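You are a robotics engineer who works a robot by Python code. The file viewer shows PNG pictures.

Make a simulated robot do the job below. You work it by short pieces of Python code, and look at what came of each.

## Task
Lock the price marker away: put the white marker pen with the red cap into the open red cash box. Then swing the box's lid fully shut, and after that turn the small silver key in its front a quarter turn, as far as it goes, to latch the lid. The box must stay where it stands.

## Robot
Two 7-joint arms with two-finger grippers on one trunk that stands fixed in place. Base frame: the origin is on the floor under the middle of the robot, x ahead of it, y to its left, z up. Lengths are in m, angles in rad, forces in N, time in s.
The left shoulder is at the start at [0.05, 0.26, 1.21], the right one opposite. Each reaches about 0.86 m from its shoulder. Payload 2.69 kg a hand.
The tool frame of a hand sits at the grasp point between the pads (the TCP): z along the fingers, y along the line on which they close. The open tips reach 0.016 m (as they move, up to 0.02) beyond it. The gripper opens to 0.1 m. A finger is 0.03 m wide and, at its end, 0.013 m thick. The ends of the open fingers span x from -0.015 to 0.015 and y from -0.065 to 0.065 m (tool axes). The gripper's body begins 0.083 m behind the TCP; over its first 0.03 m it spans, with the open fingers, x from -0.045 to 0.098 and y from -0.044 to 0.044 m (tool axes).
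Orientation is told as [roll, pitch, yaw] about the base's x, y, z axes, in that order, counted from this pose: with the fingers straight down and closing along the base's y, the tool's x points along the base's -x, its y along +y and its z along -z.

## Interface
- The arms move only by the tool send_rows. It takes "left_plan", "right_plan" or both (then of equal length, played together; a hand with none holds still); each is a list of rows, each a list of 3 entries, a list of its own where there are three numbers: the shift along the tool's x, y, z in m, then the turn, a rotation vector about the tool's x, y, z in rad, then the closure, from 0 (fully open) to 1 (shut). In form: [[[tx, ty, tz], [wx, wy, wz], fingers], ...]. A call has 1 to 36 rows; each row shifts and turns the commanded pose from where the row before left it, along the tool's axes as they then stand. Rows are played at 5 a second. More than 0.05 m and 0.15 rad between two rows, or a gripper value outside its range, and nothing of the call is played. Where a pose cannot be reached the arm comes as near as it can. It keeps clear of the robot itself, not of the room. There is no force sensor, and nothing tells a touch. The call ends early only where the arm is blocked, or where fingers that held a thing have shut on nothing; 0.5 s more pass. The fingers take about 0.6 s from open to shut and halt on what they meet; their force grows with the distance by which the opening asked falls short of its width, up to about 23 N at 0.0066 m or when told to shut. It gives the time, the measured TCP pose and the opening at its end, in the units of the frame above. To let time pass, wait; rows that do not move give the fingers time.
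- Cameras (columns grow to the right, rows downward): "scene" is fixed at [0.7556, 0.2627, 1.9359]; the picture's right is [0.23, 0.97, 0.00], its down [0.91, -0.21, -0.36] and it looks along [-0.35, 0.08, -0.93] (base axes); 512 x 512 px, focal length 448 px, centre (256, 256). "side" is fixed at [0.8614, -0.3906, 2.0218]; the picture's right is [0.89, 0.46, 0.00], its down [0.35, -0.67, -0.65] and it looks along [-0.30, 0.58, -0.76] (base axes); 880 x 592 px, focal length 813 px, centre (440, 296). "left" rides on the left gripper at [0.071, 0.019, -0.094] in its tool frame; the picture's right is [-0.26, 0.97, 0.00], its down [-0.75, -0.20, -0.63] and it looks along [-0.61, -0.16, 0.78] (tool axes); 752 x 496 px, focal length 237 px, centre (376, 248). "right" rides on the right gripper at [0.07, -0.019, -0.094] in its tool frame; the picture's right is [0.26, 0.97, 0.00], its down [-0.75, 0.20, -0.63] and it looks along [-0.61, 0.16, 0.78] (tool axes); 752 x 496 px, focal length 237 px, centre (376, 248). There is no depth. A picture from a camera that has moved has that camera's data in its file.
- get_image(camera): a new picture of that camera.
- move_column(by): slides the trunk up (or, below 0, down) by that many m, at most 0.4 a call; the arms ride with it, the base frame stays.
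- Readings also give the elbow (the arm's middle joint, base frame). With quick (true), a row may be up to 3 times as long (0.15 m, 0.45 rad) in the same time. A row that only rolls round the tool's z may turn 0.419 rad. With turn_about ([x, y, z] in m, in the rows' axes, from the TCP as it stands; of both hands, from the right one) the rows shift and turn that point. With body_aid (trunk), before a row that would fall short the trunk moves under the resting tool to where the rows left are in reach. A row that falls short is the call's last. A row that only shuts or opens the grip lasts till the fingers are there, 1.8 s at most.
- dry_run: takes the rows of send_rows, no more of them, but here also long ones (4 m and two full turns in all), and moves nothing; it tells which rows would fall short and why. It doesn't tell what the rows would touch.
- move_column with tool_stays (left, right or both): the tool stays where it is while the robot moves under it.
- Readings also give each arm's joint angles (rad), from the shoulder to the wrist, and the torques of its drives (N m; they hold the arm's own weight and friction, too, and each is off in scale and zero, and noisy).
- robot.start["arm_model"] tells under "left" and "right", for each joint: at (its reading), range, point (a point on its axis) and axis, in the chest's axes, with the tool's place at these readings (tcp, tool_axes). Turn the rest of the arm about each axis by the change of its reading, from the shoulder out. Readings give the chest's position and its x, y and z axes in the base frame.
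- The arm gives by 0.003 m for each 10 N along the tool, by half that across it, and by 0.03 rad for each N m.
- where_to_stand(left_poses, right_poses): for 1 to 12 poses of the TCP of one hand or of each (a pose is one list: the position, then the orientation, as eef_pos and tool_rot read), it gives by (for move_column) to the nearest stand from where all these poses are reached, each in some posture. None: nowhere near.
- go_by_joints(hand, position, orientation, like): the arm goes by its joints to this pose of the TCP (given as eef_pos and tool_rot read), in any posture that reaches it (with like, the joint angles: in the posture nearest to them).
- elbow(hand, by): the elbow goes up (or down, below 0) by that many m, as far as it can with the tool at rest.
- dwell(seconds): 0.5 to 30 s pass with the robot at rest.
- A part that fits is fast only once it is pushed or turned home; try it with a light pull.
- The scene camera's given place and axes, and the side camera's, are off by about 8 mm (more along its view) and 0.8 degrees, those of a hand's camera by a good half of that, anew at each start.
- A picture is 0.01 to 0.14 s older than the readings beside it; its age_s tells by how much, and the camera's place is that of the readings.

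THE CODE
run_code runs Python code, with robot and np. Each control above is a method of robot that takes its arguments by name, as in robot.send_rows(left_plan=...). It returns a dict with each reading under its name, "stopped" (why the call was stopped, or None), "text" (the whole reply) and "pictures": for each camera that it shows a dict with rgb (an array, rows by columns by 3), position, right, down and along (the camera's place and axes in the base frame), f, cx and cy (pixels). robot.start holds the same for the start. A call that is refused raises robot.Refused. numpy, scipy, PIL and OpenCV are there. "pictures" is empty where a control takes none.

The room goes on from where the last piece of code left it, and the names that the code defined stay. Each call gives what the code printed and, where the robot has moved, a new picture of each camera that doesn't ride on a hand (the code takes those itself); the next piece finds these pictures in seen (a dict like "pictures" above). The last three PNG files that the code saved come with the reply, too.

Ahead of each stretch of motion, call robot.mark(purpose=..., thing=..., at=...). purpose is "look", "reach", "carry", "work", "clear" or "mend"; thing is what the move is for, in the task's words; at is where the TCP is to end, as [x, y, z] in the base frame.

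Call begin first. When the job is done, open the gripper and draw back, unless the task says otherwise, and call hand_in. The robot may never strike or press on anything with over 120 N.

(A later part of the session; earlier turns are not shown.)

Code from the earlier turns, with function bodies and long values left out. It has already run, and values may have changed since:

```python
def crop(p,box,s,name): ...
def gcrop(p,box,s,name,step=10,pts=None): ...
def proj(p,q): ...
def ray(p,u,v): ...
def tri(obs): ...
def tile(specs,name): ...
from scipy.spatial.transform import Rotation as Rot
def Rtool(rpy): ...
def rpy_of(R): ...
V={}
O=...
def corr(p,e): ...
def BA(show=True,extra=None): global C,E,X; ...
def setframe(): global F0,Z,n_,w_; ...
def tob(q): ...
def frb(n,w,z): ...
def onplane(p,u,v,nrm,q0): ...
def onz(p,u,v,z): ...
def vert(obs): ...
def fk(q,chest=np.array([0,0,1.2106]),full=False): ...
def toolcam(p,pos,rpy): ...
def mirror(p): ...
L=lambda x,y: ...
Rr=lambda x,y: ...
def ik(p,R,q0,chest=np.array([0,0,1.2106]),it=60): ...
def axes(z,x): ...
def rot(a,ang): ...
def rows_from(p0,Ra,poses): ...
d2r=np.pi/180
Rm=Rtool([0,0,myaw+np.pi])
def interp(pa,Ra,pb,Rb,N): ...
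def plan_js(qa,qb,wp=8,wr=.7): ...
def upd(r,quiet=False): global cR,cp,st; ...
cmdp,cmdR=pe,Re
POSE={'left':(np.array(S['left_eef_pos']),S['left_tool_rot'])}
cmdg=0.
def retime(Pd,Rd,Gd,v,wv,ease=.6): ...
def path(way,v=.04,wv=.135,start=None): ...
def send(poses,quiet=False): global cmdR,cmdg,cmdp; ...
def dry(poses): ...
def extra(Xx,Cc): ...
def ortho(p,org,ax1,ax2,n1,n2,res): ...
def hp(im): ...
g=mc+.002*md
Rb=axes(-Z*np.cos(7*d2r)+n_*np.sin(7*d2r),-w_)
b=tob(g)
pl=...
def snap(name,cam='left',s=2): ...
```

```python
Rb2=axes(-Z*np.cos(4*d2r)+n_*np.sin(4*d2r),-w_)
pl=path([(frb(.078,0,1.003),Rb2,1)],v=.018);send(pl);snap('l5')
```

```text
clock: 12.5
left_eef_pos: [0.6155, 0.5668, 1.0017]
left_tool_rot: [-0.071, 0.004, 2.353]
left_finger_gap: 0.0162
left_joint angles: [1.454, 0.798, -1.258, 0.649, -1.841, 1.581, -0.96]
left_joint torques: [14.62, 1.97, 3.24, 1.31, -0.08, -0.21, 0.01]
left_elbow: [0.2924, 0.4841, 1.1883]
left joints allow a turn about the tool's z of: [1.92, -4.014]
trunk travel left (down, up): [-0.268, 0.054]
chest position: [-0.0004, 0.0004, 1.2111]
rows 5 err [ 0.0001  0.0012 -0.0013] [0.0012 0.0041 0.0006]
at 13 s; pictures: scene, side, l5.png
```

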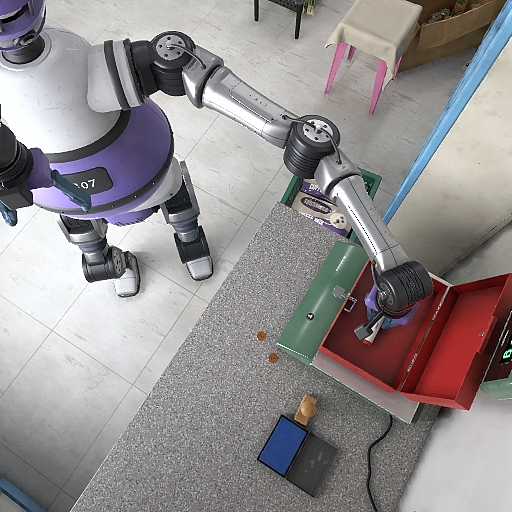

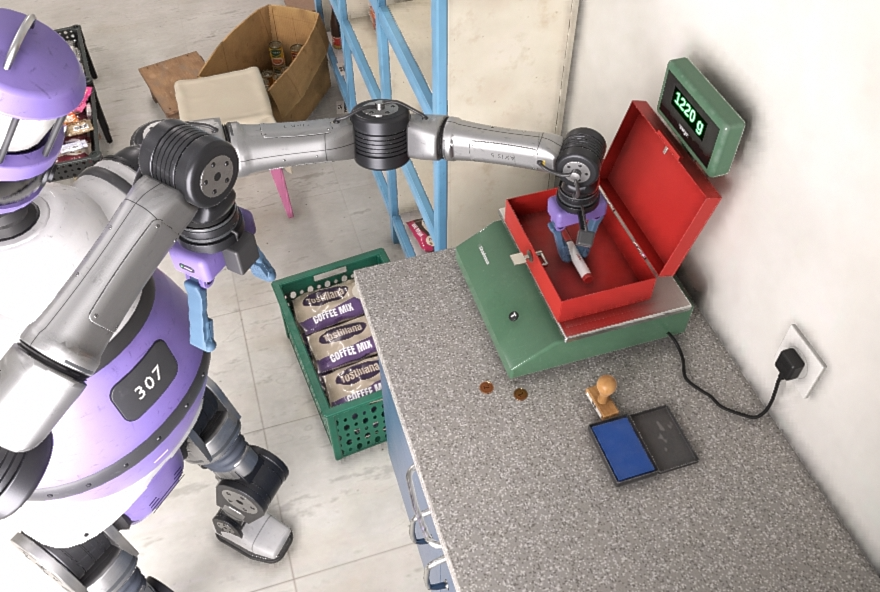

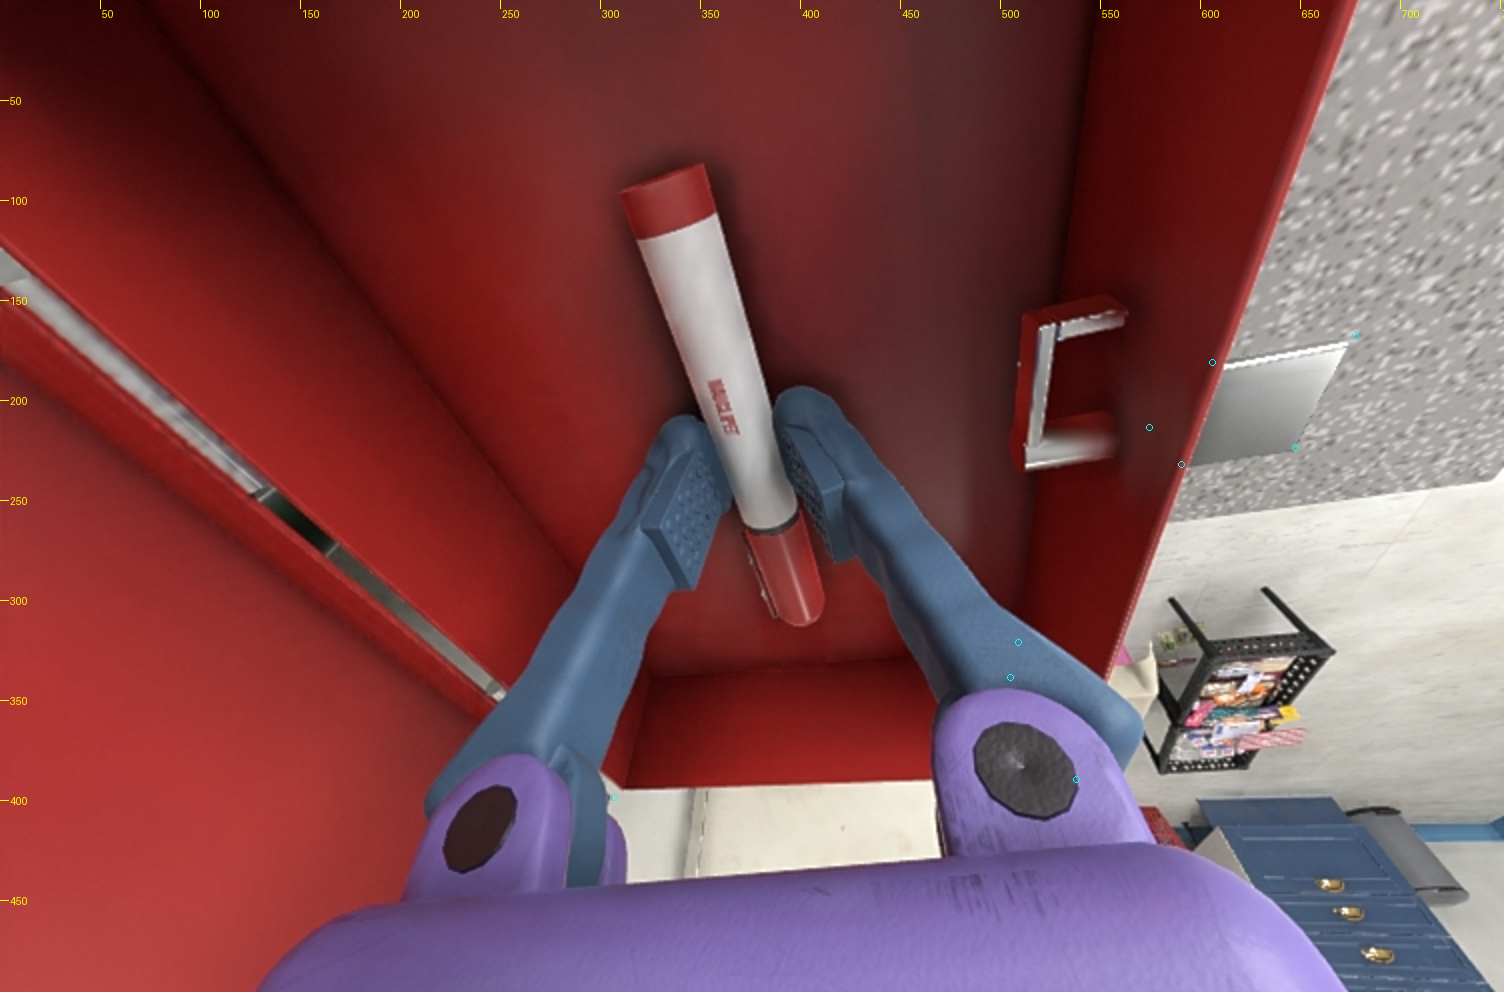

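```python
def lineplane(p,a,b): m=np.cross(ray(p,*a),ray(p,*b));m/=np.linalg.norm(m);return m,m@p['position']
m1,d1=lineplane(C['l4'],(172.5,0),(311,249));m2,d2=lineplane(C['l5'],(72,0),(289,287))
print('floor',tob(np.linalg.solve(np.array([m1,m2,w_]),[d1,d2,w_@frb(0,-.03,0)])))
print('floor',[tob(onplane(C['l5'],a/2,b/2,w_,frb(0,.121,0))) for a,b in[(660,675),(900,659),(640,789),(930,780)]])
O['kFR']['l5']=(1348/2,343/2);O['kFL']['l5']=(1294/2,450/2)
BA(show=False,extra=extra);setframe()
for k in['kFL','kFR','LidL','HL','FLt']:print(k,tob(X[k]))
# hand model
def finger_pts(G):
    th=np.linspace(-100,100,11)*d2r+16*d2r
    prof=[(.0345,-.07),(.0386,-.05),(.046,-.0245),(.0425,-.0235),(.0505,.005)]+[(.0565+.0065*np.sin(a),.0095+.0065*np.cos(a)) for a in th]+[(.0645,.001),(.0525,-.0427),(.0476,-.0588),(.049,-.078)]
    prof=np.array(prof);o=[]
    for a,b in zip(prof[:-1],prof[1:]):
        k=max(1,int(np.linalg.norm(b-a)/.0012));o+=[a+(b-a)*s for s in np.arange(k)/k]
    o=np.array(o)-[.0305,-.078]
    da=np.arcsin((G/2+.0065-.0305)/.0913)-np.arcsin(.026/.0913);c,s=np.cos(da),np.sin(da)
    o=np.stack([o[:,0]*c+o[:,1]*s,-o[:,0]*s+o[:,1]*c],1)+[.0305,-.078]
    return np.vstack([np.c_[np.full(len(o),x),o] for x in np.linspace(-.014,.014,9)])
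gx,gy,gz=np.meshgrid(np.linspace(-.045,.098,15),np.linspace(-.048,.048,9),np.linspace(-.2,-.083,10));BODY=np.c_[gx.ravel(),gy.ravel(),gz.ravel()]
BODY=BODY[(BODY[:,0]<.05)|(BODY[:,2]>-.15)]
def sdbox(q,lo,hi):
    lo=np.array(lo);hi=np.array(hi);d=np.abs(q-(lo+hi)/2)-(hi-lo)/2
    return np.linalg.norm(np.maximum(d,0),axis=1)+np.minimum(d.max(1),0)
HN,HZ=.168,1.0308;TH0=105.7*d2r
def tobs(W): return np.c_[(W-F0)@n_,(W-F0)@w_,W[:,2]]
def sdlid(B,th):
    a=B[:,0]-HN;b=B[:,2]-HZ;q=np.c_[-a*np.cos(th)+b*np.sin(th),B[:,1],a*np.sin(th)+b*np.cos(th)]
    return np.min([sdbox(q,(.003,-.124,.026),(.168,.124,.029)),sdbox(q,(.003,.121,0),(.168,.124,.029)),sdbox(q,(.003,-.124,0),(.168,-.121,.029)),sdbox(q,(.165,-.124,0),(.168,.124,.029))],0)
def sdfix(B):
    return dict(box=np.min([sdbox(B,(0,-.124,.975),(.003,.124,1.03)),sdbox(B,(.162,-.124,.975),(.168,.124,1.03)),sdbox(B,(0,.121,.975),(.165,.124,1.03)),sdbox(B,(0,-.124,.975),(.165,-.121,1.03))]),
      key=sdbox(B,(-.035,-.012,1.005),(0,.012,1.009)).min(),disp=sdbox(B,(.236,-.088,1.193),(.28,.088,1.292)).min(),scale=min(sdbox(B,(0,-.158,.87),(.23,.158,.975)).min(),sdbox(B,(-.085,-.15,.87),(.23,.15,.955)).min()),wall=(.295-B[:,0]).min(),counter=(B[:,2]-.872).min())
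def hand(p,R,g):
    f=finger_pts(.1*(1-g)+.001);return [tobs(a@R.T+p) for a in(f,f*[1,-1,1],BODY)]
def rv(th): return -n_*np.cos(th)+Z*np.sin(th)
def tv(th): return n_*np.sin(th)+Z*np.cos(th)
AL=41*d2r;z0=-w_*np.cos(AL)+tv(TH0)*np.sin(AL)
def lidpose(th,g=.62):
    s=(TH0-th)/(TH0-7*d2r)
    zz=rot(np.cross(z0,Z),s*s*4*d2r)@z0
    y=tv(th)-zz*(tv(th)@zz);y/=np.linalg.norm(y)
    R=axes(zz,np.cross(-y,zz))
    p=frb(HN,.1235,HZ)+rv(th)*(.141+.003*s)+tv(th)*.0145+zz*(.012*max(0,tv(th)@zz)/np.sin(AL))
    return p,R,g
ths=np.arange(0,115,.25)*d2r
for th in np.linspace(TH0,7*d2r,12):
    p,R,gg=lidpose(th);a,b,c=hand(p,R,gg);allp=np.vstack([a,b,c])
    near=ths[np.abs(ths-th)<10*d2r];ok=[t for t in near if sdlid(allp,t).min()>0.0003 and sdlid(allp,(t+th)/2).min()>0.0003]
    f=finger_pts(.039)
    print(round(th/d2r),tob(p),'free',round(min(ok)/d2r,1),round(max(ok)/d2r,1),'lower contact',f[sdlid(a,min(ok)).argmin()],'upper',f[sdlid(b,max(ok)).argmin()],{k:round(float(v),3) for k,v in sdfix(allp).items() if v<.04},round(np.linalg.norm(p-.205*R[:,2]-[.05,.26,1.21]),3))
print(lidpose(TH0)[1])
```

```text
floor [ 0.1586 -0.03    0.9857]
floor [array([0.1584, 0.121 , 0.9808]), array([0.0477, 0.121 , 0.9829]), array([0.1555, 0.121 , 1.0297]), array([0.0455, 0.121 , 1.0295])]
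kFL [-0.0346  0.0123  1.0075]
kFR [-0.035  -0.0107  1.0068]
LidL [0.2142 0.1253 1.1931]
HL [0.1686 0.1246 1.0301]
FLt [-0.0003  0.1236  1.0287]
106 [0.2277 0.1144 1.1605] free 103.0 110.8 lower contact [0.014  0.0215 0.0179] upper [0.014  0.0219 0.0057] {'disp': 0.02, 'wall': 0.03} 0.643
97 [0.2064 0.1146 1.1673] free 93.8 101.2 lower contact [0.014  0.0215 0.0179] upper [0.014  0.0221 0.0032] {'disp': 0.029} 0.621
88 [0.1842 0.1149 1.1708] free 84.0 91.2 lower contact [0.014  0.0215 0.0179] upper [0.014  0.0222 0.0008] {'disp': 0.032} 0.599
79 [0.1614 0.1154 1.1709] free 75.2 81.8 lower contact [-0.014   0.0234 -0.0177] upper [ 0.014   0.0224 -0.0017] {} 0.577
70 [0.1388 0.1161 1.1675] free 67.0 72.2 lower contact [-0.014   0.0231 -0.0128] upper [ 0.014   0.0226 -0.0054] {} 0.555
61 [0.1168 0.1169 1.1608] free 58.7 63.0 lower contact [-0.014   0.0228 -0.0078] upper [ 0.014   0.0227 -0.0066] {} 0.533
52 [0.096  0.1179 1.1508] free 50.0 53.8 lower contact [-0.014   0.0225 -0.0029] upper [ 0.014   0.0229 -0.0091] {} 0.513
43 [0.0769 0.119  1.1378] free 41.0 44.8 lower contact [-0.014   0.0222  0.0008] upper [ 0.014   0.023  -0.0103] {} 0.496
34 [0.06   0.1202 1.1221] free 32.0 36.0 lower contact [-0.014   0.0219  0.0057] upper [ 0.014   0.023  -0.0103] {} 0.481
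25 [0.0458 0.1214 1.1041] free 23.2 27.2 lower contact [-0.014   0.0208  0.0093] upper [ 0.014   0.023  -0.0115] {'box': 0.034} 0.47
16 [0.0345 0.1227 1.0842] free 14.2 18.0 lower contact [-0.014   0.0197  0.0117] upper [0.014  0.0197 0.0117] {'box': 0.015} 0.464
7 [0.0268 0.1235 1.0627] free 4.8 8.5 lower contact [-0.0105  0.0197  0.0117] upper [0.014  0.0195 0.0139] {'box': -0.001} 0.462
[[ 0.1917 -0.0518  0.9801]
 [ 0.191  -0.9776 -0.089 ]
 [ 0.9627  0.2042 -0.1775]]
at 13 s; pictures: none, as the robot has not moved
```

```python
AL=44*d2r;z0=-w_*np.cos(AL)+tv(TH0)*np.sin(AL);WL=.1243;HZ=1.0303
def lidpose(th,g=.62):
    s=(TH0-th)/(TH0-8*d2r)
    zz=rot(np.cross(z0,Z),s*s*6*d2r)@z0
    y=tv(th)-zz*(tv(th)@zz);y/=np.linalg.norm(y)
    R=axes(zz,np.cross(-y,zz))
    p=frb(HN,WL,HZ)+rv(th)*(.141+.006*s*s)+tv(th)*.029+zz*(.008-.005*s*s)-y*(.0185-.004*s)
    return p,R,g
for th in np.linspace(TH0,8.3*d2r,12):
    p,R,gg=lidpose(th);a,b,c=hand(p,R,gg);allp=np.vstack([a,b,c])
    near=ths[np.abs(ths-th)<10*d2r];ok=[t for t in near if sdlid(allp,t).min()>0.0003 and sdlid(allp,(t+th)/2).min()>0.0003]
    f=finger_pts(.039)
    print(round(th/d2r),tob(p),'free',round(min(ok)/d2r,1),round(max(ok)/d2r,1),'lower',f[sdlid(a,min(ok)).argmin()],'upper',f[sdlid(b,max(ok)).argmin()],{k:round(float(v),3) for k,v in sdfix(allp).items() if v<.04},round(np.linalg.norm(p-.205*R[:,2]-[.05,.26,1.21]),3))
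pg,Rg,_=lidpose(TH0)
ori=lambda s:Rb2@Rot.from_rotvec(Rot.from_matrix(Rb2.T@Rg).as_rotvec()*s).as_matrix()
ppre=pg-.042*Rg[:,2];print(tob(ppre))
pl=path([(frb(.076,.003,1.05),ori(.08),.64),(frb(.10,.075,1.12),ori(.55),.55),(frb(.15,.142,1.16),ori(.95),.42),(ppre,Rg,.42)],start=(cmdp,cmdR,.64))
def check(pl,th,start=None):
    pa,Ra,ga=start or (cmdp,cmdR,cmdg)
    for p,R,gg in pl:
        allp=np.vstack([np.vstack(hand(pp,RR,gg)) for pp,RR in interp(pa,Ra,p,R,3)]);pa,Ra=p,R
        print(tob(p),round(gg,2),'lid',sdlid(allp,th).min().round(3),{k:round(float(v),3) for k,v in sdfix(allp).items() if v<.04})
check(pl+path([(pg,Rg,.55)],start=pl[-1],v=.02),TH0)
dry(pl+[lidpose(t) for t in np.linspace(TH0,8.3*d2r,12)])
```

```text
106 [0.2266 0.1057 1.1603] free 103.0 107.8 lower [0.014  0.0215 0.0179] upper [ 0.014   0.0226 -0.0041] {'disp': 0.02, 'wall': 0.032} 0.632
97 [0.2056 0.1063 1.1652] free 94.0 98.5 lower [0.014  0.0215 0.0179] upper [ 0.014   0.0227 -0.0066] {'disp': 0.025} 0.611
88 [0.1841 0.1073 1.1672] free 84.5 89.2 lower [0.014  0.0215 0.0179] upper [ 0.014   0.0228 -0.0078] {'disp': 0.029} 0.59
79 [0.1624 0.1088 1.1666] free 74.5 80.0 lower [0.014  0.0215 0.0179] upper [ 0.014   0.023  -0.0103] {} 0.568
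70 [0.1408 0.1104 1.1632] free 64.5 71.0 lower [-0.014   0.0237 -0.0214] upper [ 0.014   0.023  -0.0115] {} 0.547
61 [0.1197 0.1121 1.157 ] free 57.2 62.0 lower [-0.014   0.0233 -0.0152] upper [ 0.014   0.0232 -0.014 ] {} 0.527
53 [0.0996 0.1138 1.148 ] free 49.2 53.5 lower [-0.014   0.0229 -0.0091] upper [ 0.014   0.0232 -0.014 ] {} 0.507
44 [0.0807 0.1155 1.1362] free 41.0 44.8 lower [-0.014   0.0226 -0.0041] upper [ 0.014   0.0233 -0.0152] {} 0.49
35 [0.0637 0.1171 1.1219] free 32.5 36.2 lower [-0.014   0.0222  0.0008] upper [ 0.014   0.0233 -0.0152] {} 0.475
26 [0.0488 0.1188 1.1051] free 23.8 27.8 lower [-0.014   0.0219  0.0057] upper [ 0.014   0.0233 -0.0152] {'box': 0.036} 0.464
17 [0.0364 0.1204 1.0862] free 15.2 19.5 lower [-0.014   0.0202  0.0105] upper [0.014  0.0197 0.0117] {'box': 0.017} 0.456
8 [0.0269 0.1219 1.0656] free 6.2 10.0 lower [-0.014   0.0195  0.0139] upper [0.014  0.0195 0.0139] {'box': -0.001} 0.453
[0.1985 0.1359 1.1682]
[0.0774 0.0008 1.0186] 0.64 lid 0.068 {'box': 0.034, 'scale': 0.012}
[0.0762 0.0027 1.0472] 0.64 lid 0.076 {'box': 0.036, 'scale': 0.031}
[0.0756 0.0094 1.0691] 0.62 lid 0.084 {'box': 0.039}
[0.0781 0.0214 1.0842] 0.61 lid 0.088 {}
[0.0824 0.0358 1.0954] 0.59 lid 0.087 {}
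[0.088  0.0506 1.1045] 0.58 lid 0.079 {}
[0.0942 0.0644 1.1127] 0.56 lid 0.067 {}
[0.1006 0.0761 1.1208] 0.55 lid 0.058 {}
[0.1073 0.0868 1.1288] 0.53 lid 0.05 {}
[0.1146 0.0982 1.1362] 0.5 lid 0.042 {}
[0.1233 0.1107 1.1437] 0.48 lid 0.033 {}
[0.1349 0.1255 1.1517] 0.45 lid 0.026 {}
[0.1554 0.144  1.1617] 0.42 lid 0.024 {}
[0.1836 0.1393 1.1662] 0.42 lid 0.024 {}
[0.1985 0.1359 1.1682] 0.42 lid 0.021 {}
[0.2034 0.1306 1.1668] 0.44 lid 0.015 {}
[0.2126 0.1208 1.1642] 0.49 lid 0.008 {'disp': 0.03}
[0.2217 0.1109 1.1617] 0.53 lid 0.007 {'disp': 0.023, 'wall': 0.033}
[0.2266 0.1057 1.1603] 0.55 lid 0.007 {'disp': 0.021, 'wall': 0.029}
every row is in reach
at 13 s; pictures: scene, side
```

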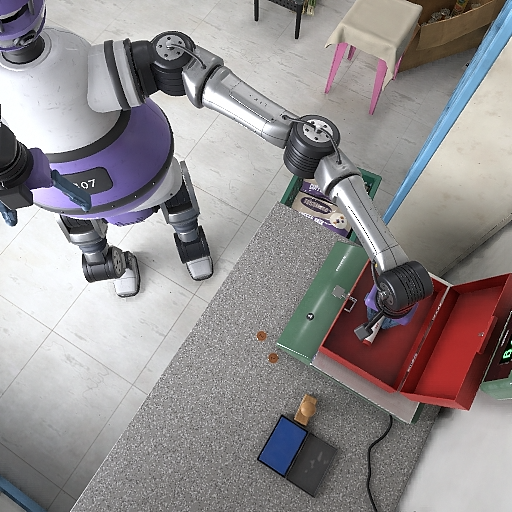

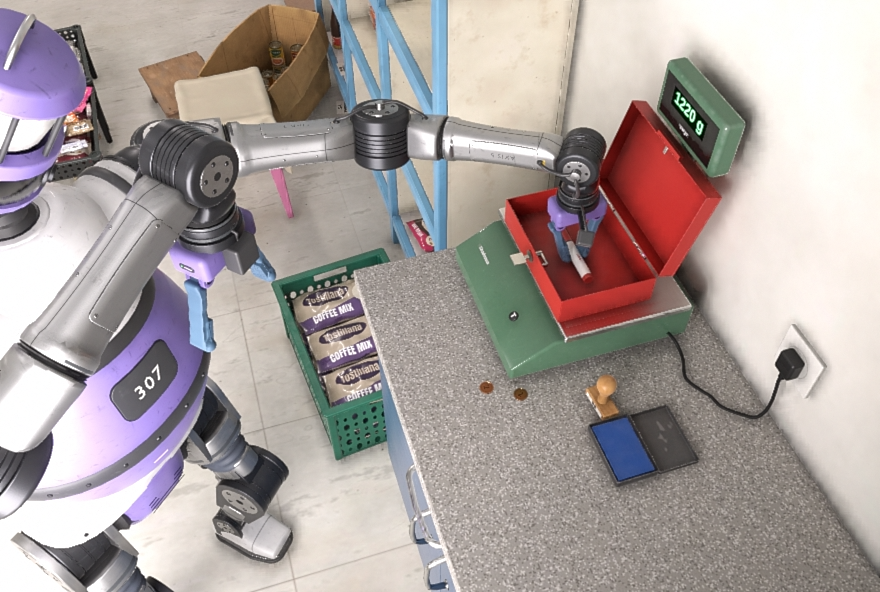

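```python
Rk=axes(n_,-w_)
pe,Re,_=lidpose(8.3*d2r)
tail=[(pe-.05*Re[:,2],Re,.62),(frb(-.075,0,1.007),Rk,.7),(frb(-.036,0,1.007),Rk,.7),(frb(-.036,0,1.007),axes(n_,Z),.7)]
dry(pl+[lidpose(t) for t in np.linspace(TH0,8.3*d2r,8)]+tail)
robot.mark(purpose='clear',thing='white marker pen with the red cap',at=pl[1][0].tolist())
send([(cmdp,cmdR,.64)],quiet=True);print(st['left_finger_gap'])
robot.mark(purpose='reach',thing="the cash box's lid",at=pg.tolist())
send(pl);snap('l6')
```

```text
every row is in reach
rows 1 err [ 0.0003  0.001  -0.0011] [0.0012 0.0041 0.0006]
0.0365
clock: 16.7
left_eef_pos: [0.6044, 0.7463, 1.1699]
left_tool_rot: [0.804, 1.295, -2.354]
left_finger_gap: 0.0577
left_joint angles: [1.084, 1.33, -0.855, 0.853, -0.726, 0.637, -0.911]
left_joint torques: [8.28, 11.64, 4.67, 1.64, 0.35, -0.48, 0.04]
left_elbow: [0.1375, 0.5754, 1.1774]
left joints allow a turn about the tool's z of: [2.094, -4.014]
trunk travel left (down, up): [-0.268, 0.054]
chest position: [-0.0005, 0.0002, 1.2111]
rows 15 err [-0.0007 -0.0006  0.0017] [ 0.0029 -0.0004 -0.0021]
at 17 s; pictures: scene, side, l6.png
```

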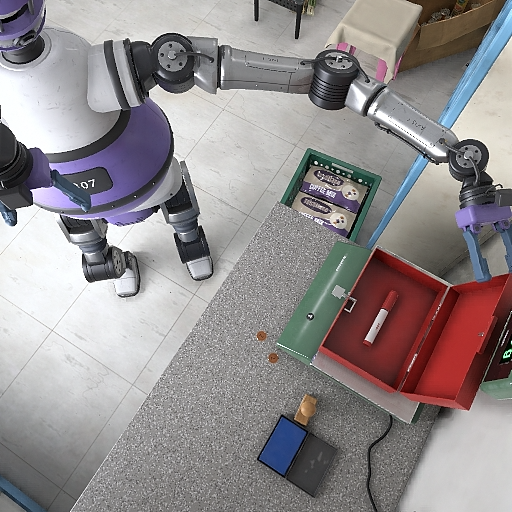

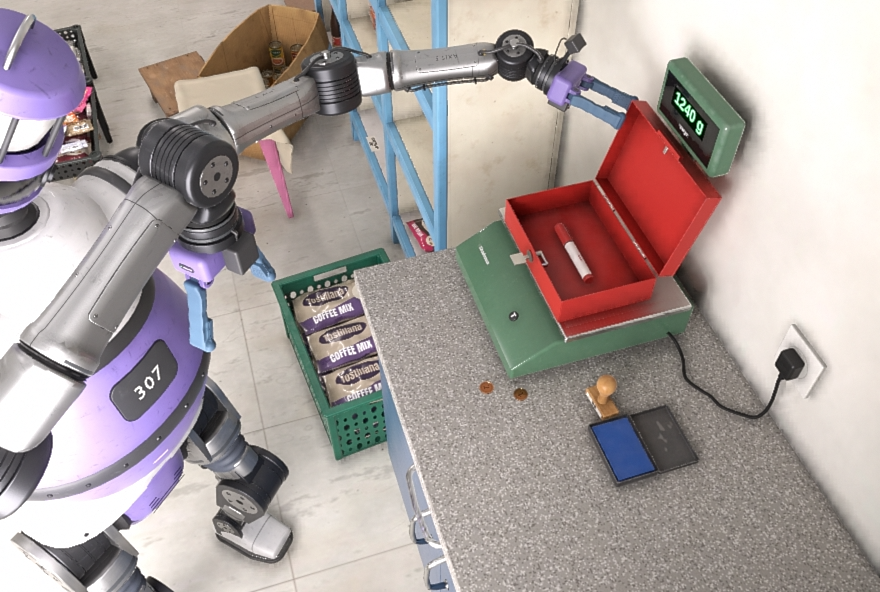

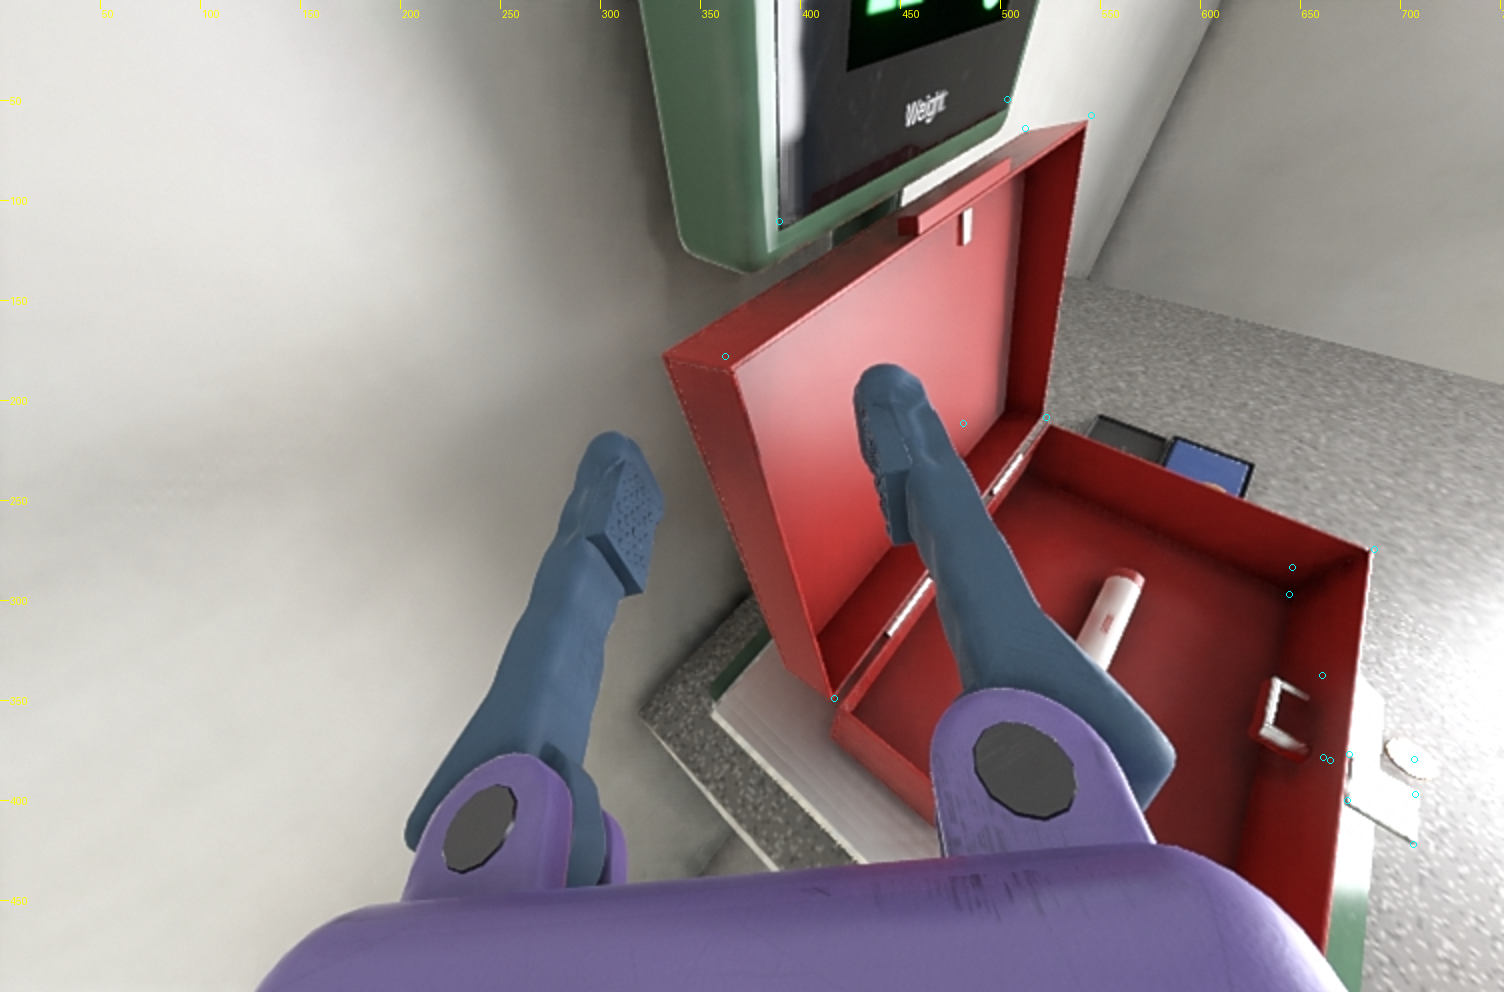

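```python
for k,uv in dict(LidL=(734,371),LidR=(1087,121),LidTR=(1027,133),HL=(838,702),HR=(1046,419),FRt=(1371,552),dBL=(780,231),dBR=(1005,107),kFL=(1415,843),kBL=(1346,803)).items():O[k]['l6']=(uv[0]/2,uv[1]/2)
O['LidTL']=dict(side=(645.75,101.25),l6=(663/2,356/2))
oldF=F0.copy()
BA(show=False,extra=extra);setframe();print(F0-oldF,n_,E['left'])
for k in X:
    if k[0] in 'FHLkd':print(k,tob(X[k]),{v:np.round(proj(C[v],X[k])-uv,1).tolist() for v,uv in O[k].items()})
```

```text
[ 0.0004 -0.      0.    ] [ 0.7039  0.7103 -0.    ] [-0.0001 -0.0008 -0.0002  0.0001 -0.0014  0.0046]
FLt [0.0002 0.1236 1.027 ] {'side': [0.1, 0.1], 'scene': [0.3, -0.0], 'right': [0.2, 0.6], 'left': [-0.7, -0.6]}
FRt [-0.0002 -0.1236  1.027 ] {'side': [0.0, 0.2], 'scene': [0.7, 0.3], 'right': [0.2, -0.3], 'left': [-0.3, 0.0], 'l6': [0.2, 0.1]}
HL [0.1682 0.1229 1.0292] {'side': [-0.9, 0.2], 'scene': [-0.3, 0.6], 'right': [-0.2, 0.1], 'left': [0.5, 0.2], 'l6': [-0.2, -0.0]}
HR [ 0.168  -0.1251  1.0289] {'side': [0.3, 0.0], 'scene': [0.1, 0.1], 'right': [0.3, 0.1], 'l6': [0.3, 0.2]}
LidL [0.2129 0.1238 1.1912] {'side': [-0.9, 0.2], 'scene': [-0.2, -0.3], 'right': [0.0, 0.1], 'left': [-2.6, -1.8], 'l6': [-0.5, -0.6]}
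LidR [ 0.2134 -0.1242  1.1909] {'side': [0.5, -0.4], 'scene': [0.2, 0.3], 'right': [0.5, -0.3], 'l6': [0.5, 0.3]}
LidTR [ 0.2401 -0.1251  1.1838] {'side': [0.2, 0.2], 'scene': [-0.6, -0.4], 'l6': [-0.3, -0.3]}
FLb [0.0002 0.1245 0.9747] {'right': [-0.2, 0.1], 'left': [-0.4, -0.3], 'side': [0.2, -0.5]}
FRb [ 0.0005 -0.1257  0.9747] {'side': [-0.4, 0.6], 'scene': [0.4, -0.4], 'left': [0.4, -0.7], 'l1': [-0.7, 0.1]}
kFL [-0.0344  0.0116  1.0071] {'side': [0.8, -0.1], 'scene': [-0.2, 0.1], 'right': [-0.2, 0.4], 'l4': [-0.1, 0.2], 'l5': [0.5, -0.1], 'l6': [-1.0, 0.6]}
kFR [-0.0353 -0.0109  1.0058] {'side': [0.3, -0.4], 'scene': [0.0, -0.5], 'right': [0.5, -0.3], 'left': [-0.0, -0.3], 'l1': [-0.4, -0.8], 'l4': [-1.1, 1.8], 'l5': [0.5, -0.8]}
kBL [-0.0141  0.011   1.0072] {'side': [0.1, 0.5], 'scene': [-0.1, 0.5], 'l4': [-0.0, 0.2], 'l6': [0.1, 0.0]}
kBR [-0.0139 -0.0122  1.0064] {'side': [0.4, 0.3], 'scene': [-0.1, -0.2], 'l4': [0.0, 0.1]}
dTL [0.2366 0.0767 1.2769] {'side': [-0.2, -0.3], 'right': [-0.3, -0.4], 'left': [0.1, 0.3]}
dTR [ 0.2356 -0.0779  1.2783] {'side': [0.0, 0.1], 'right': [0.1, 0.0]}
dBR [ 0.2373 -0.0772  1.203 ] {'side': [-0.1, -0.2], 'right': [-0.4, -0.6], 'scene': [0.2, -0.0], 'l6': [-0.0, -0.2]}
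dBL [0.2366 0.0772 1.2026] {'side': [-0.2, 0.3], 'right': [-0.2, -0.1], 'left': [0.2, -0.0], 'l6': [-0.0, -0.1]}
LidTL [0.2405 0.124  1.1841] {'side': [0.4, -0.5], 'l6': [0.1, 0.1]}
at 17 s; pictures: none, as the robot has not moved
```

```python
HZ=1.029;TH0=105.5*d2r;WL=.124;z0=-w_*np.cos(AL)+tv(TH0)*np.sin(AL)
pg,Rg,_=lidpose(TH0)
pl=path([(pg,Rg,.56)],v=.02);pl[-1]=(pg,Rg,.61)
send(pl);snap('l7')
```

```text
clock: 17.7
left_eef_pos: [0.6453, 0.746, 1.1598]
left_tool_rot: [0.791, 1.301, -2.363]
left_finger_gap: 0.0384
left_joint angles: [1.213, 1.162, -0.864, 0.637, -0.824, 0.689, -0.967]
left_joint torques: [10.7, 8.15, 3.52, 2.29, 0.36, -0.46, 0.05]
left_elbow: [0.1872, 0.5546, 1.1709]
left joints allow a turn about the tool's z of: [2.094, -4.189]
trunk travel left (down, up): [-0.268, 0.054]
chest position: [-0.0002, 0.0002, 1.2111]
rows 4 err [0.0002 0.0007 0.0006] [ 0.0009 -0.0017  0.0026]
at 18 s; pictures: scene, side, l7.png
```

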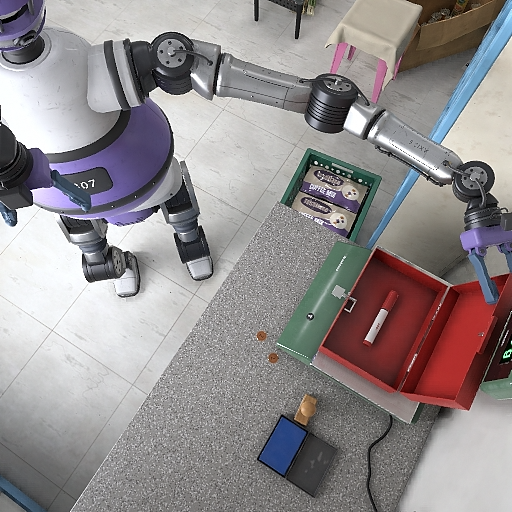

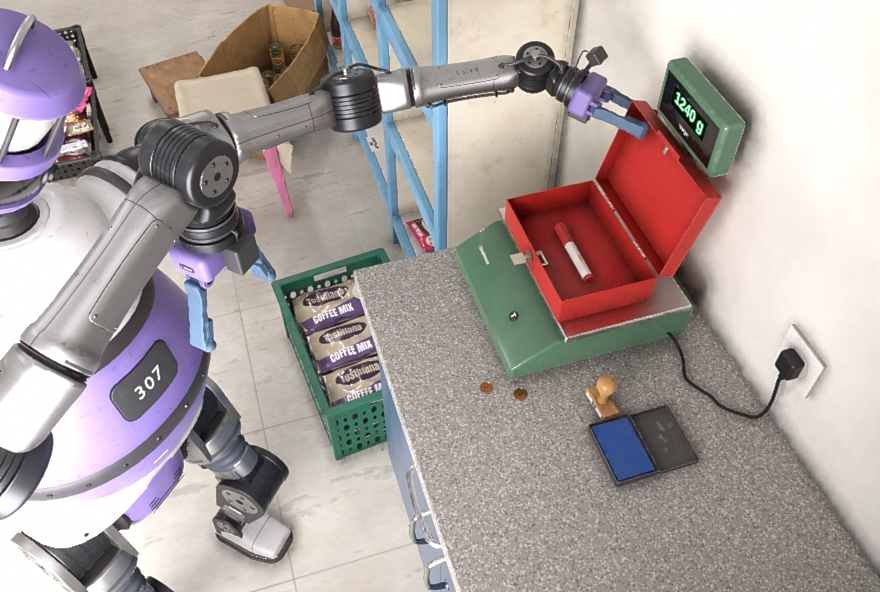

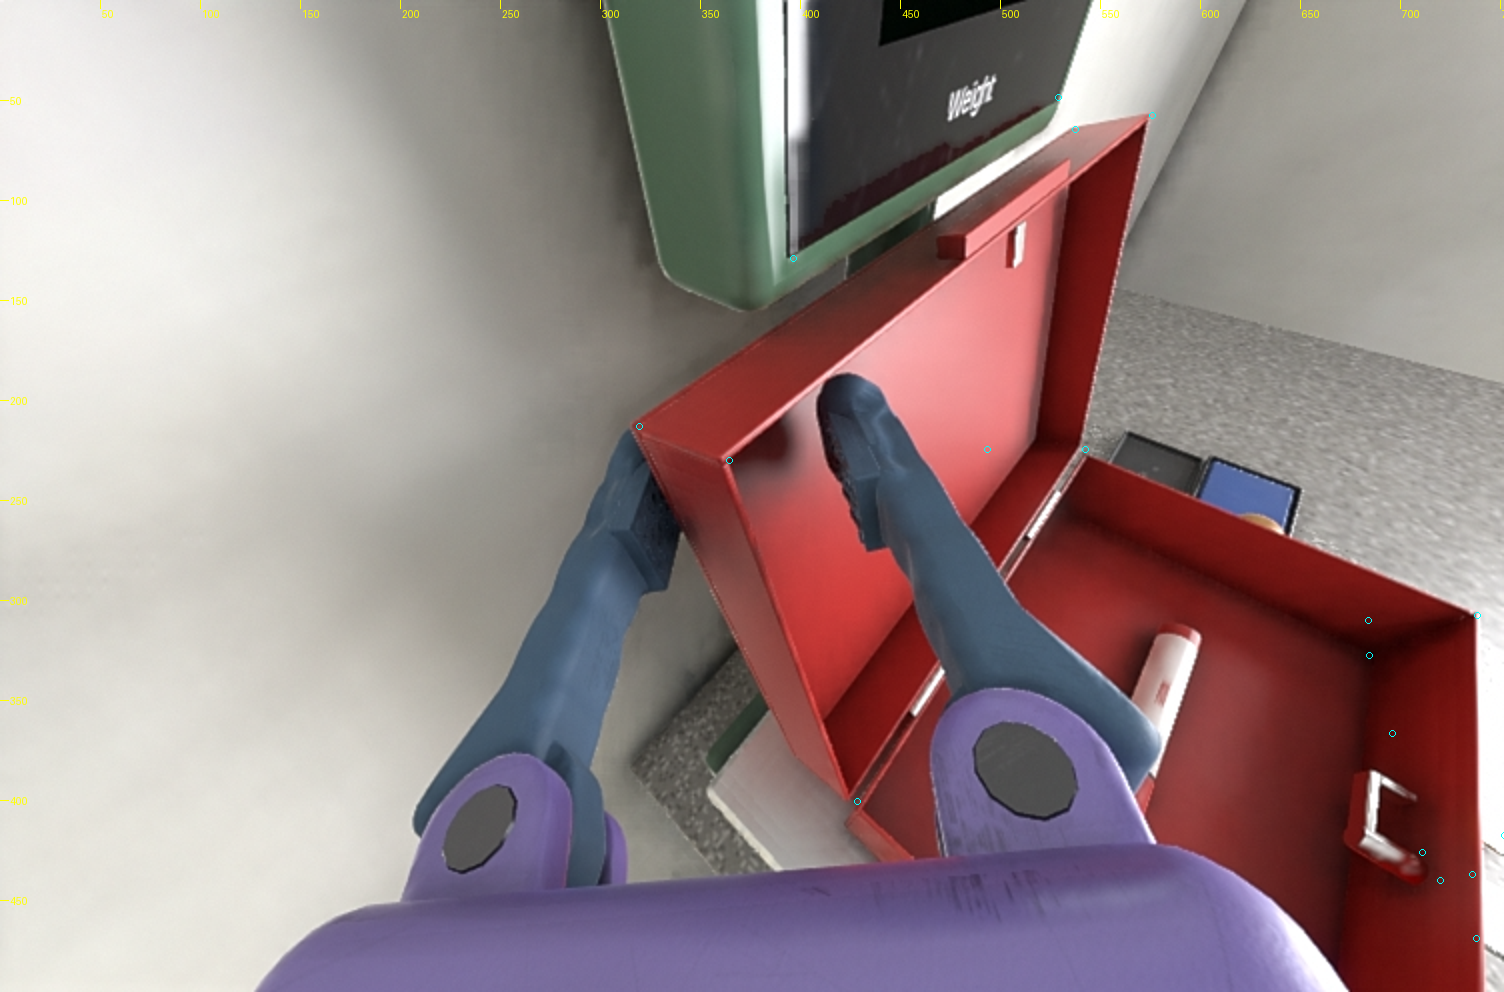

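```python
TE=9*d2r
vv=np.r_[.35,.6,.85,np.ones(12),.85,.65,.45,.3];ss=np.cumsum(vv)/vv.sum()
pl=[lidpose(TH0+(TE-TH0)*s,.61) for s in ss]
t=robot.dry_run(left_plan=rows_from(cmdp,cmdR,pl+tail))['text'];print(t)
if 'every row' in t:
    robot.mark(purpose='work',thing="the cash box's lid, swing it shut",at=pl[-1][0].tolist())
    send(pl);snap('l8')
```

```text
every row is in reach
clock: 22.1
left_eef_pos: [0.495, 0.6152, 1.0649]
left_tool_rot: [-1.491, 0.116, 1.548]
left_finger_gap: 0.039
left_joint angles: [2.365, 1.986, -2.452, 1.73, -0.311, 0.141, -3.037]
left_joint torques: [3.32, -15.39, 7.39, 1.66, 0.18, -0.18, 0.04]
left_elbow: [-0.027, 0.5684, 1.1129]
left joints allow a turn about the tool's z of: [0.698, -6.283]
trunk travel left (down, up): [-0.268, 0.054]
chest position: [0.0004, 0.0007, 1.2095]
rows 19 err [ 0.0012 -0.0003 -0.0011] [ 0.0048  0.0012 -0.0015]
at 22 s; pictures: scene, side, l8.png
```

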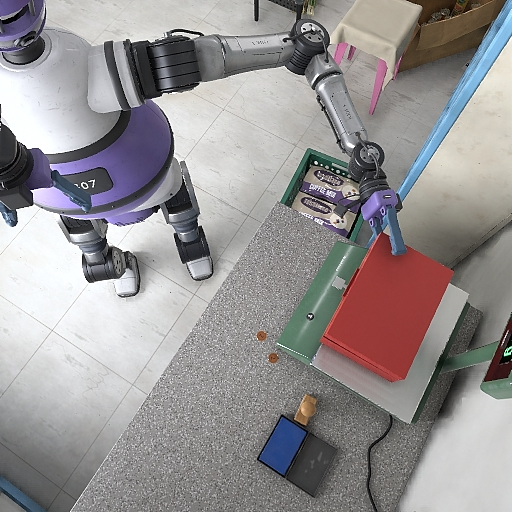

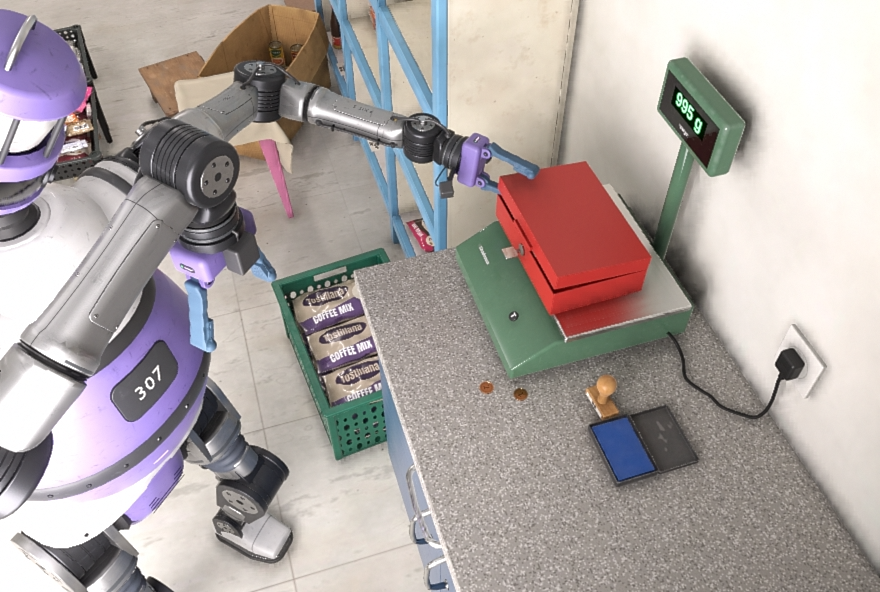

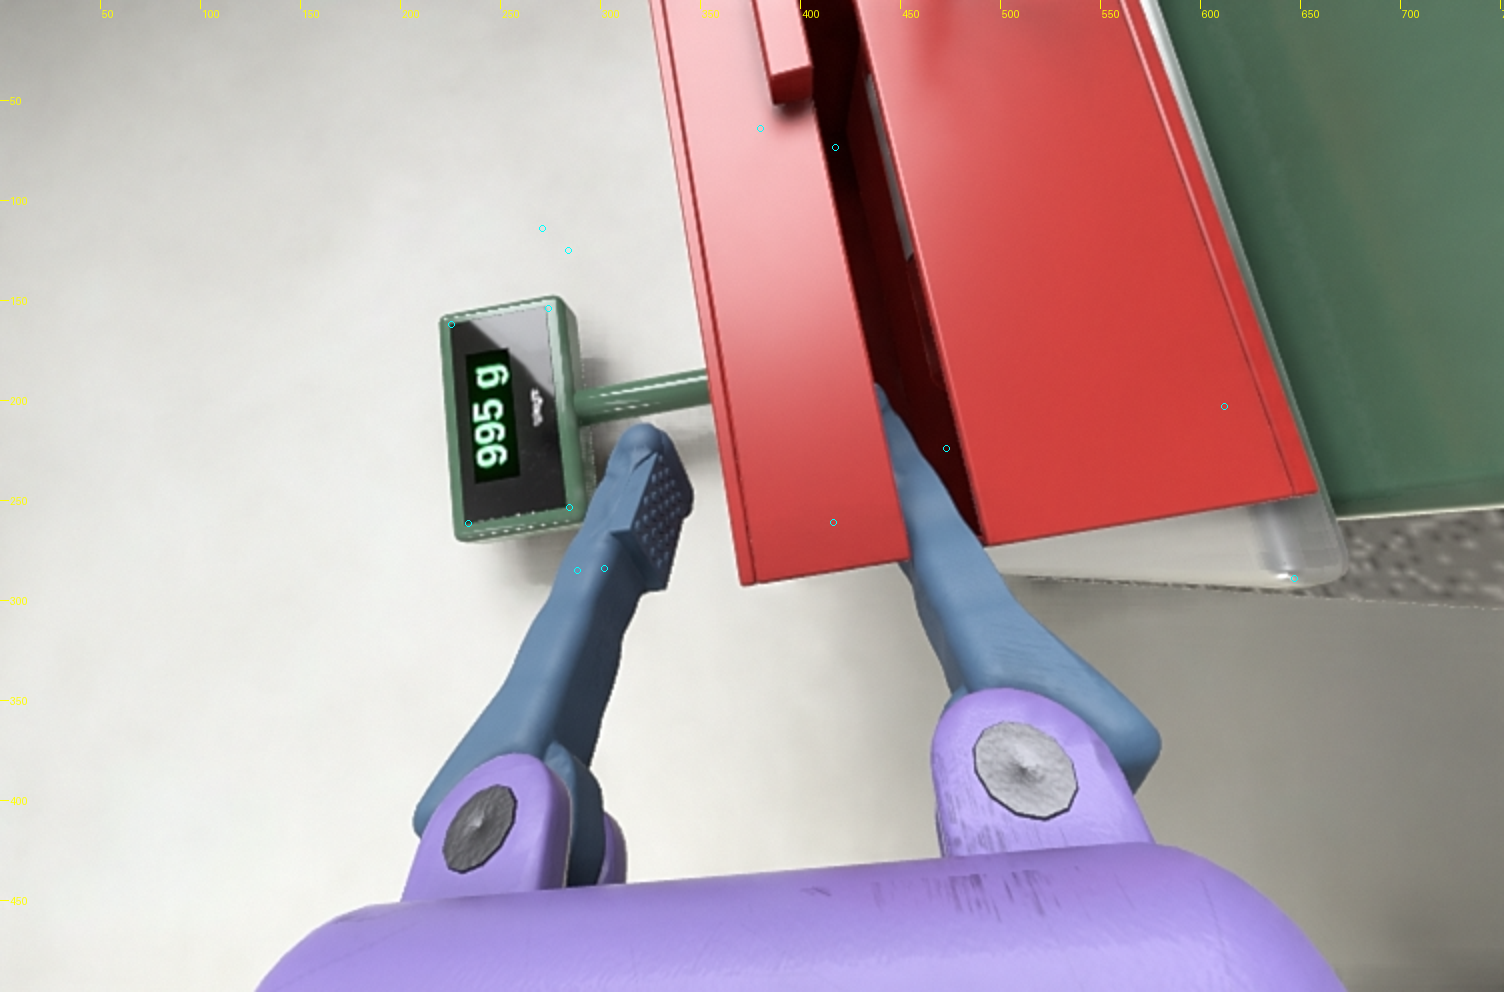

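```python
for k in('FLt','FLb'):print(k,proj(C['l8'],X[k])*2)
Rk=axes(n_,-w_);KZ=1.0055;KW=-.0001
pe,Re=cmdp.copy(),cmdR.copy();dd=-.57*n_+.82*w_
ori=lambda s:Re@Rot.from_rotvec(Rot.from_matrix(Re.T@Rk).as_rotvec()*s).as_matrix()
out=[(pe+dd*a+Z*b,Re,gg) for a,b,gg in[(.004,0,.61),(.011,0,.61),(.019,0,.61),(.026,-.0005,.61),(.032,-.002,.61),(.039,-.004,.61)]]
for p,R,gg in out:
    a,b,c=hand(p,R,gg);print(tob(p),[round(t/d2r,1) for t in ths[:50][::-1] if sdlid(a,t).min()<0][:1],sdfix(a)['box'].round(4))
b=tob(out[-1][0])
togo=path([(frb(-.035,.156,1.052),ori(.1),.61),(frb(-.075,.09,1.025),ori(.55),.65),(frb(-.082,.02,KZ+.002),ori(.95),.7),(frb(-.072,KW,KZ),Rk,.7)],start=out[-1],v=.032)
check(togo,0,start=out[-1])
turn=[(frb(-.035,KW,KZ),Rk@rot([0,0,1],-a*d2r),1) for a in(0,30,60,100)]
print(turn[2][1][:,0])
dry(out+togo+turn)
```

```text
FLt [946.7422 448.8514]
FLb [1224.9489  406.6956]
[0.0252 0.1248 1.066 ] [np.float64(6.5)] -0.0013
[0.0213 0.1305 1.066 ] [np.float64(6.2)] -0.0008
[0.0167 0.1371 1.066 ] [np.float64(6.2)] 0.0
[0.0127 0.1428 1.0655] [np.float64(6.0)] 0.0021
[0.0093 0.1477 1.064 ] [np.float64(4.0)] 0.0029
[0.0053 0.1535 1.062 ] [] 0.0063
[-0.0057  0.1565  1.0598] 0.61 lid 0.006 {'box': 0.007}
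[-0.0265  0.1594  1.0551] 0.61 lid 0.015 {'box': 0.015}
[-0.0465  0.1423  1.0455] 0.62 lid 0.027 {'box': 0.027}
[-0.0605  0.1199  1.0361] 0.63 lid 0.028 {'box': 0.031}
[-0.0709  0.0993  1.0282] 0.64 lid 0.038 {'scale': 0.036}
[-0.0786  0.0803  1.0219] 0.66 lid 0.049 {'scale': 0.031}
[-0.0837  0.0577  1.0154] 0.67 lid 0.057 {'scale': 0.025}
[-0.0841  0.0302  1.0092] 0.69 lid 0.062 {'key': 0.035, 'scale': 0.02}
[-0.0778  0.0099  1.0063] 0.7 lid 0.058 {'key': 0.029, 'scale': 0.017}
[-0.072  -0.0001  1.0055] 0.7 lid 0.053 {'key': 0.024, 'scale': 0.015}
[ 0.3552 -0.3519  0.866 ]
every row is in reach
at 22 s; pictures: scene, side
```

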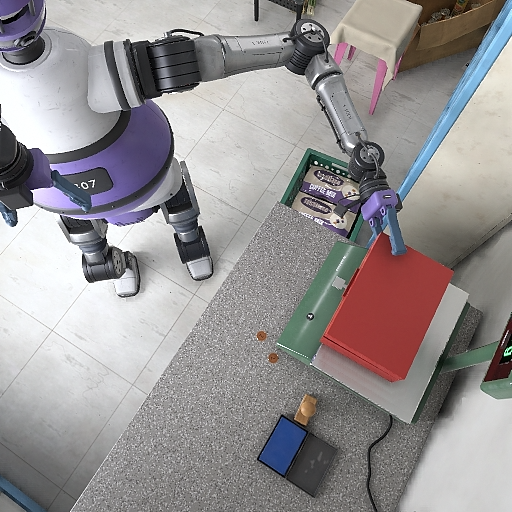

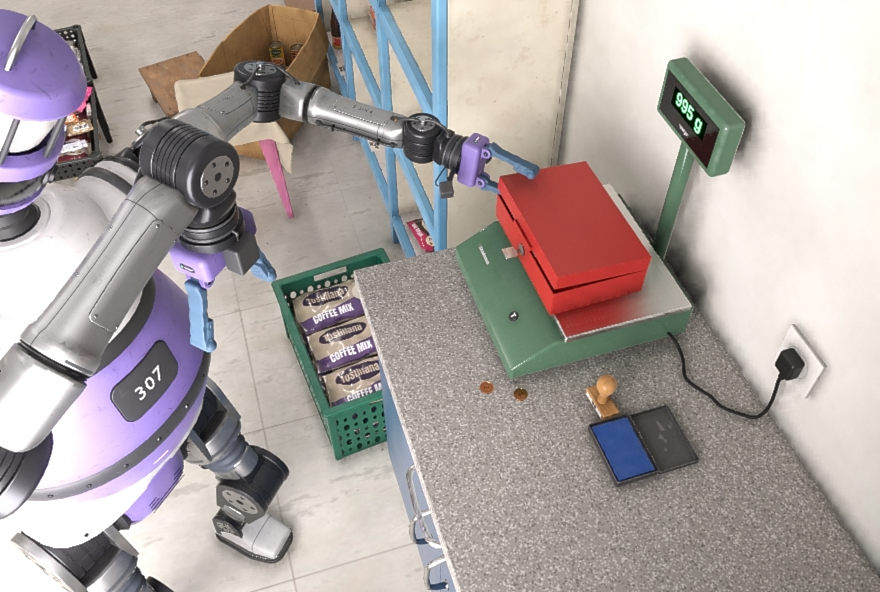

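```python
snap('side8','side',0);snap('scene8','scene',0);snap('right8','right',0)
X0=dict(X)
print(tob(onz(C['l8'],987/2,546/2,1.028)),tob(onz(C['l8'],1315/2,492/2,.9748)))
pts=[X[k] for k in X if k[0] in 'FHkp']
gcrop(C['side8'],(470,140,710,350),6,'a.png',pts=pts)
gcrop(C['scene8'],(300,215,490,430),6,'b.png',pts=pts)
gcrop(C['right8'],(490,190,680,350),7,'c.png',pts=pts)
```

```text
[-0.0098  0.1426  1.028 ] [-0.0097  0.1425  0.9748]
at 22 s; pictures: a.png, b.png, c.png
```

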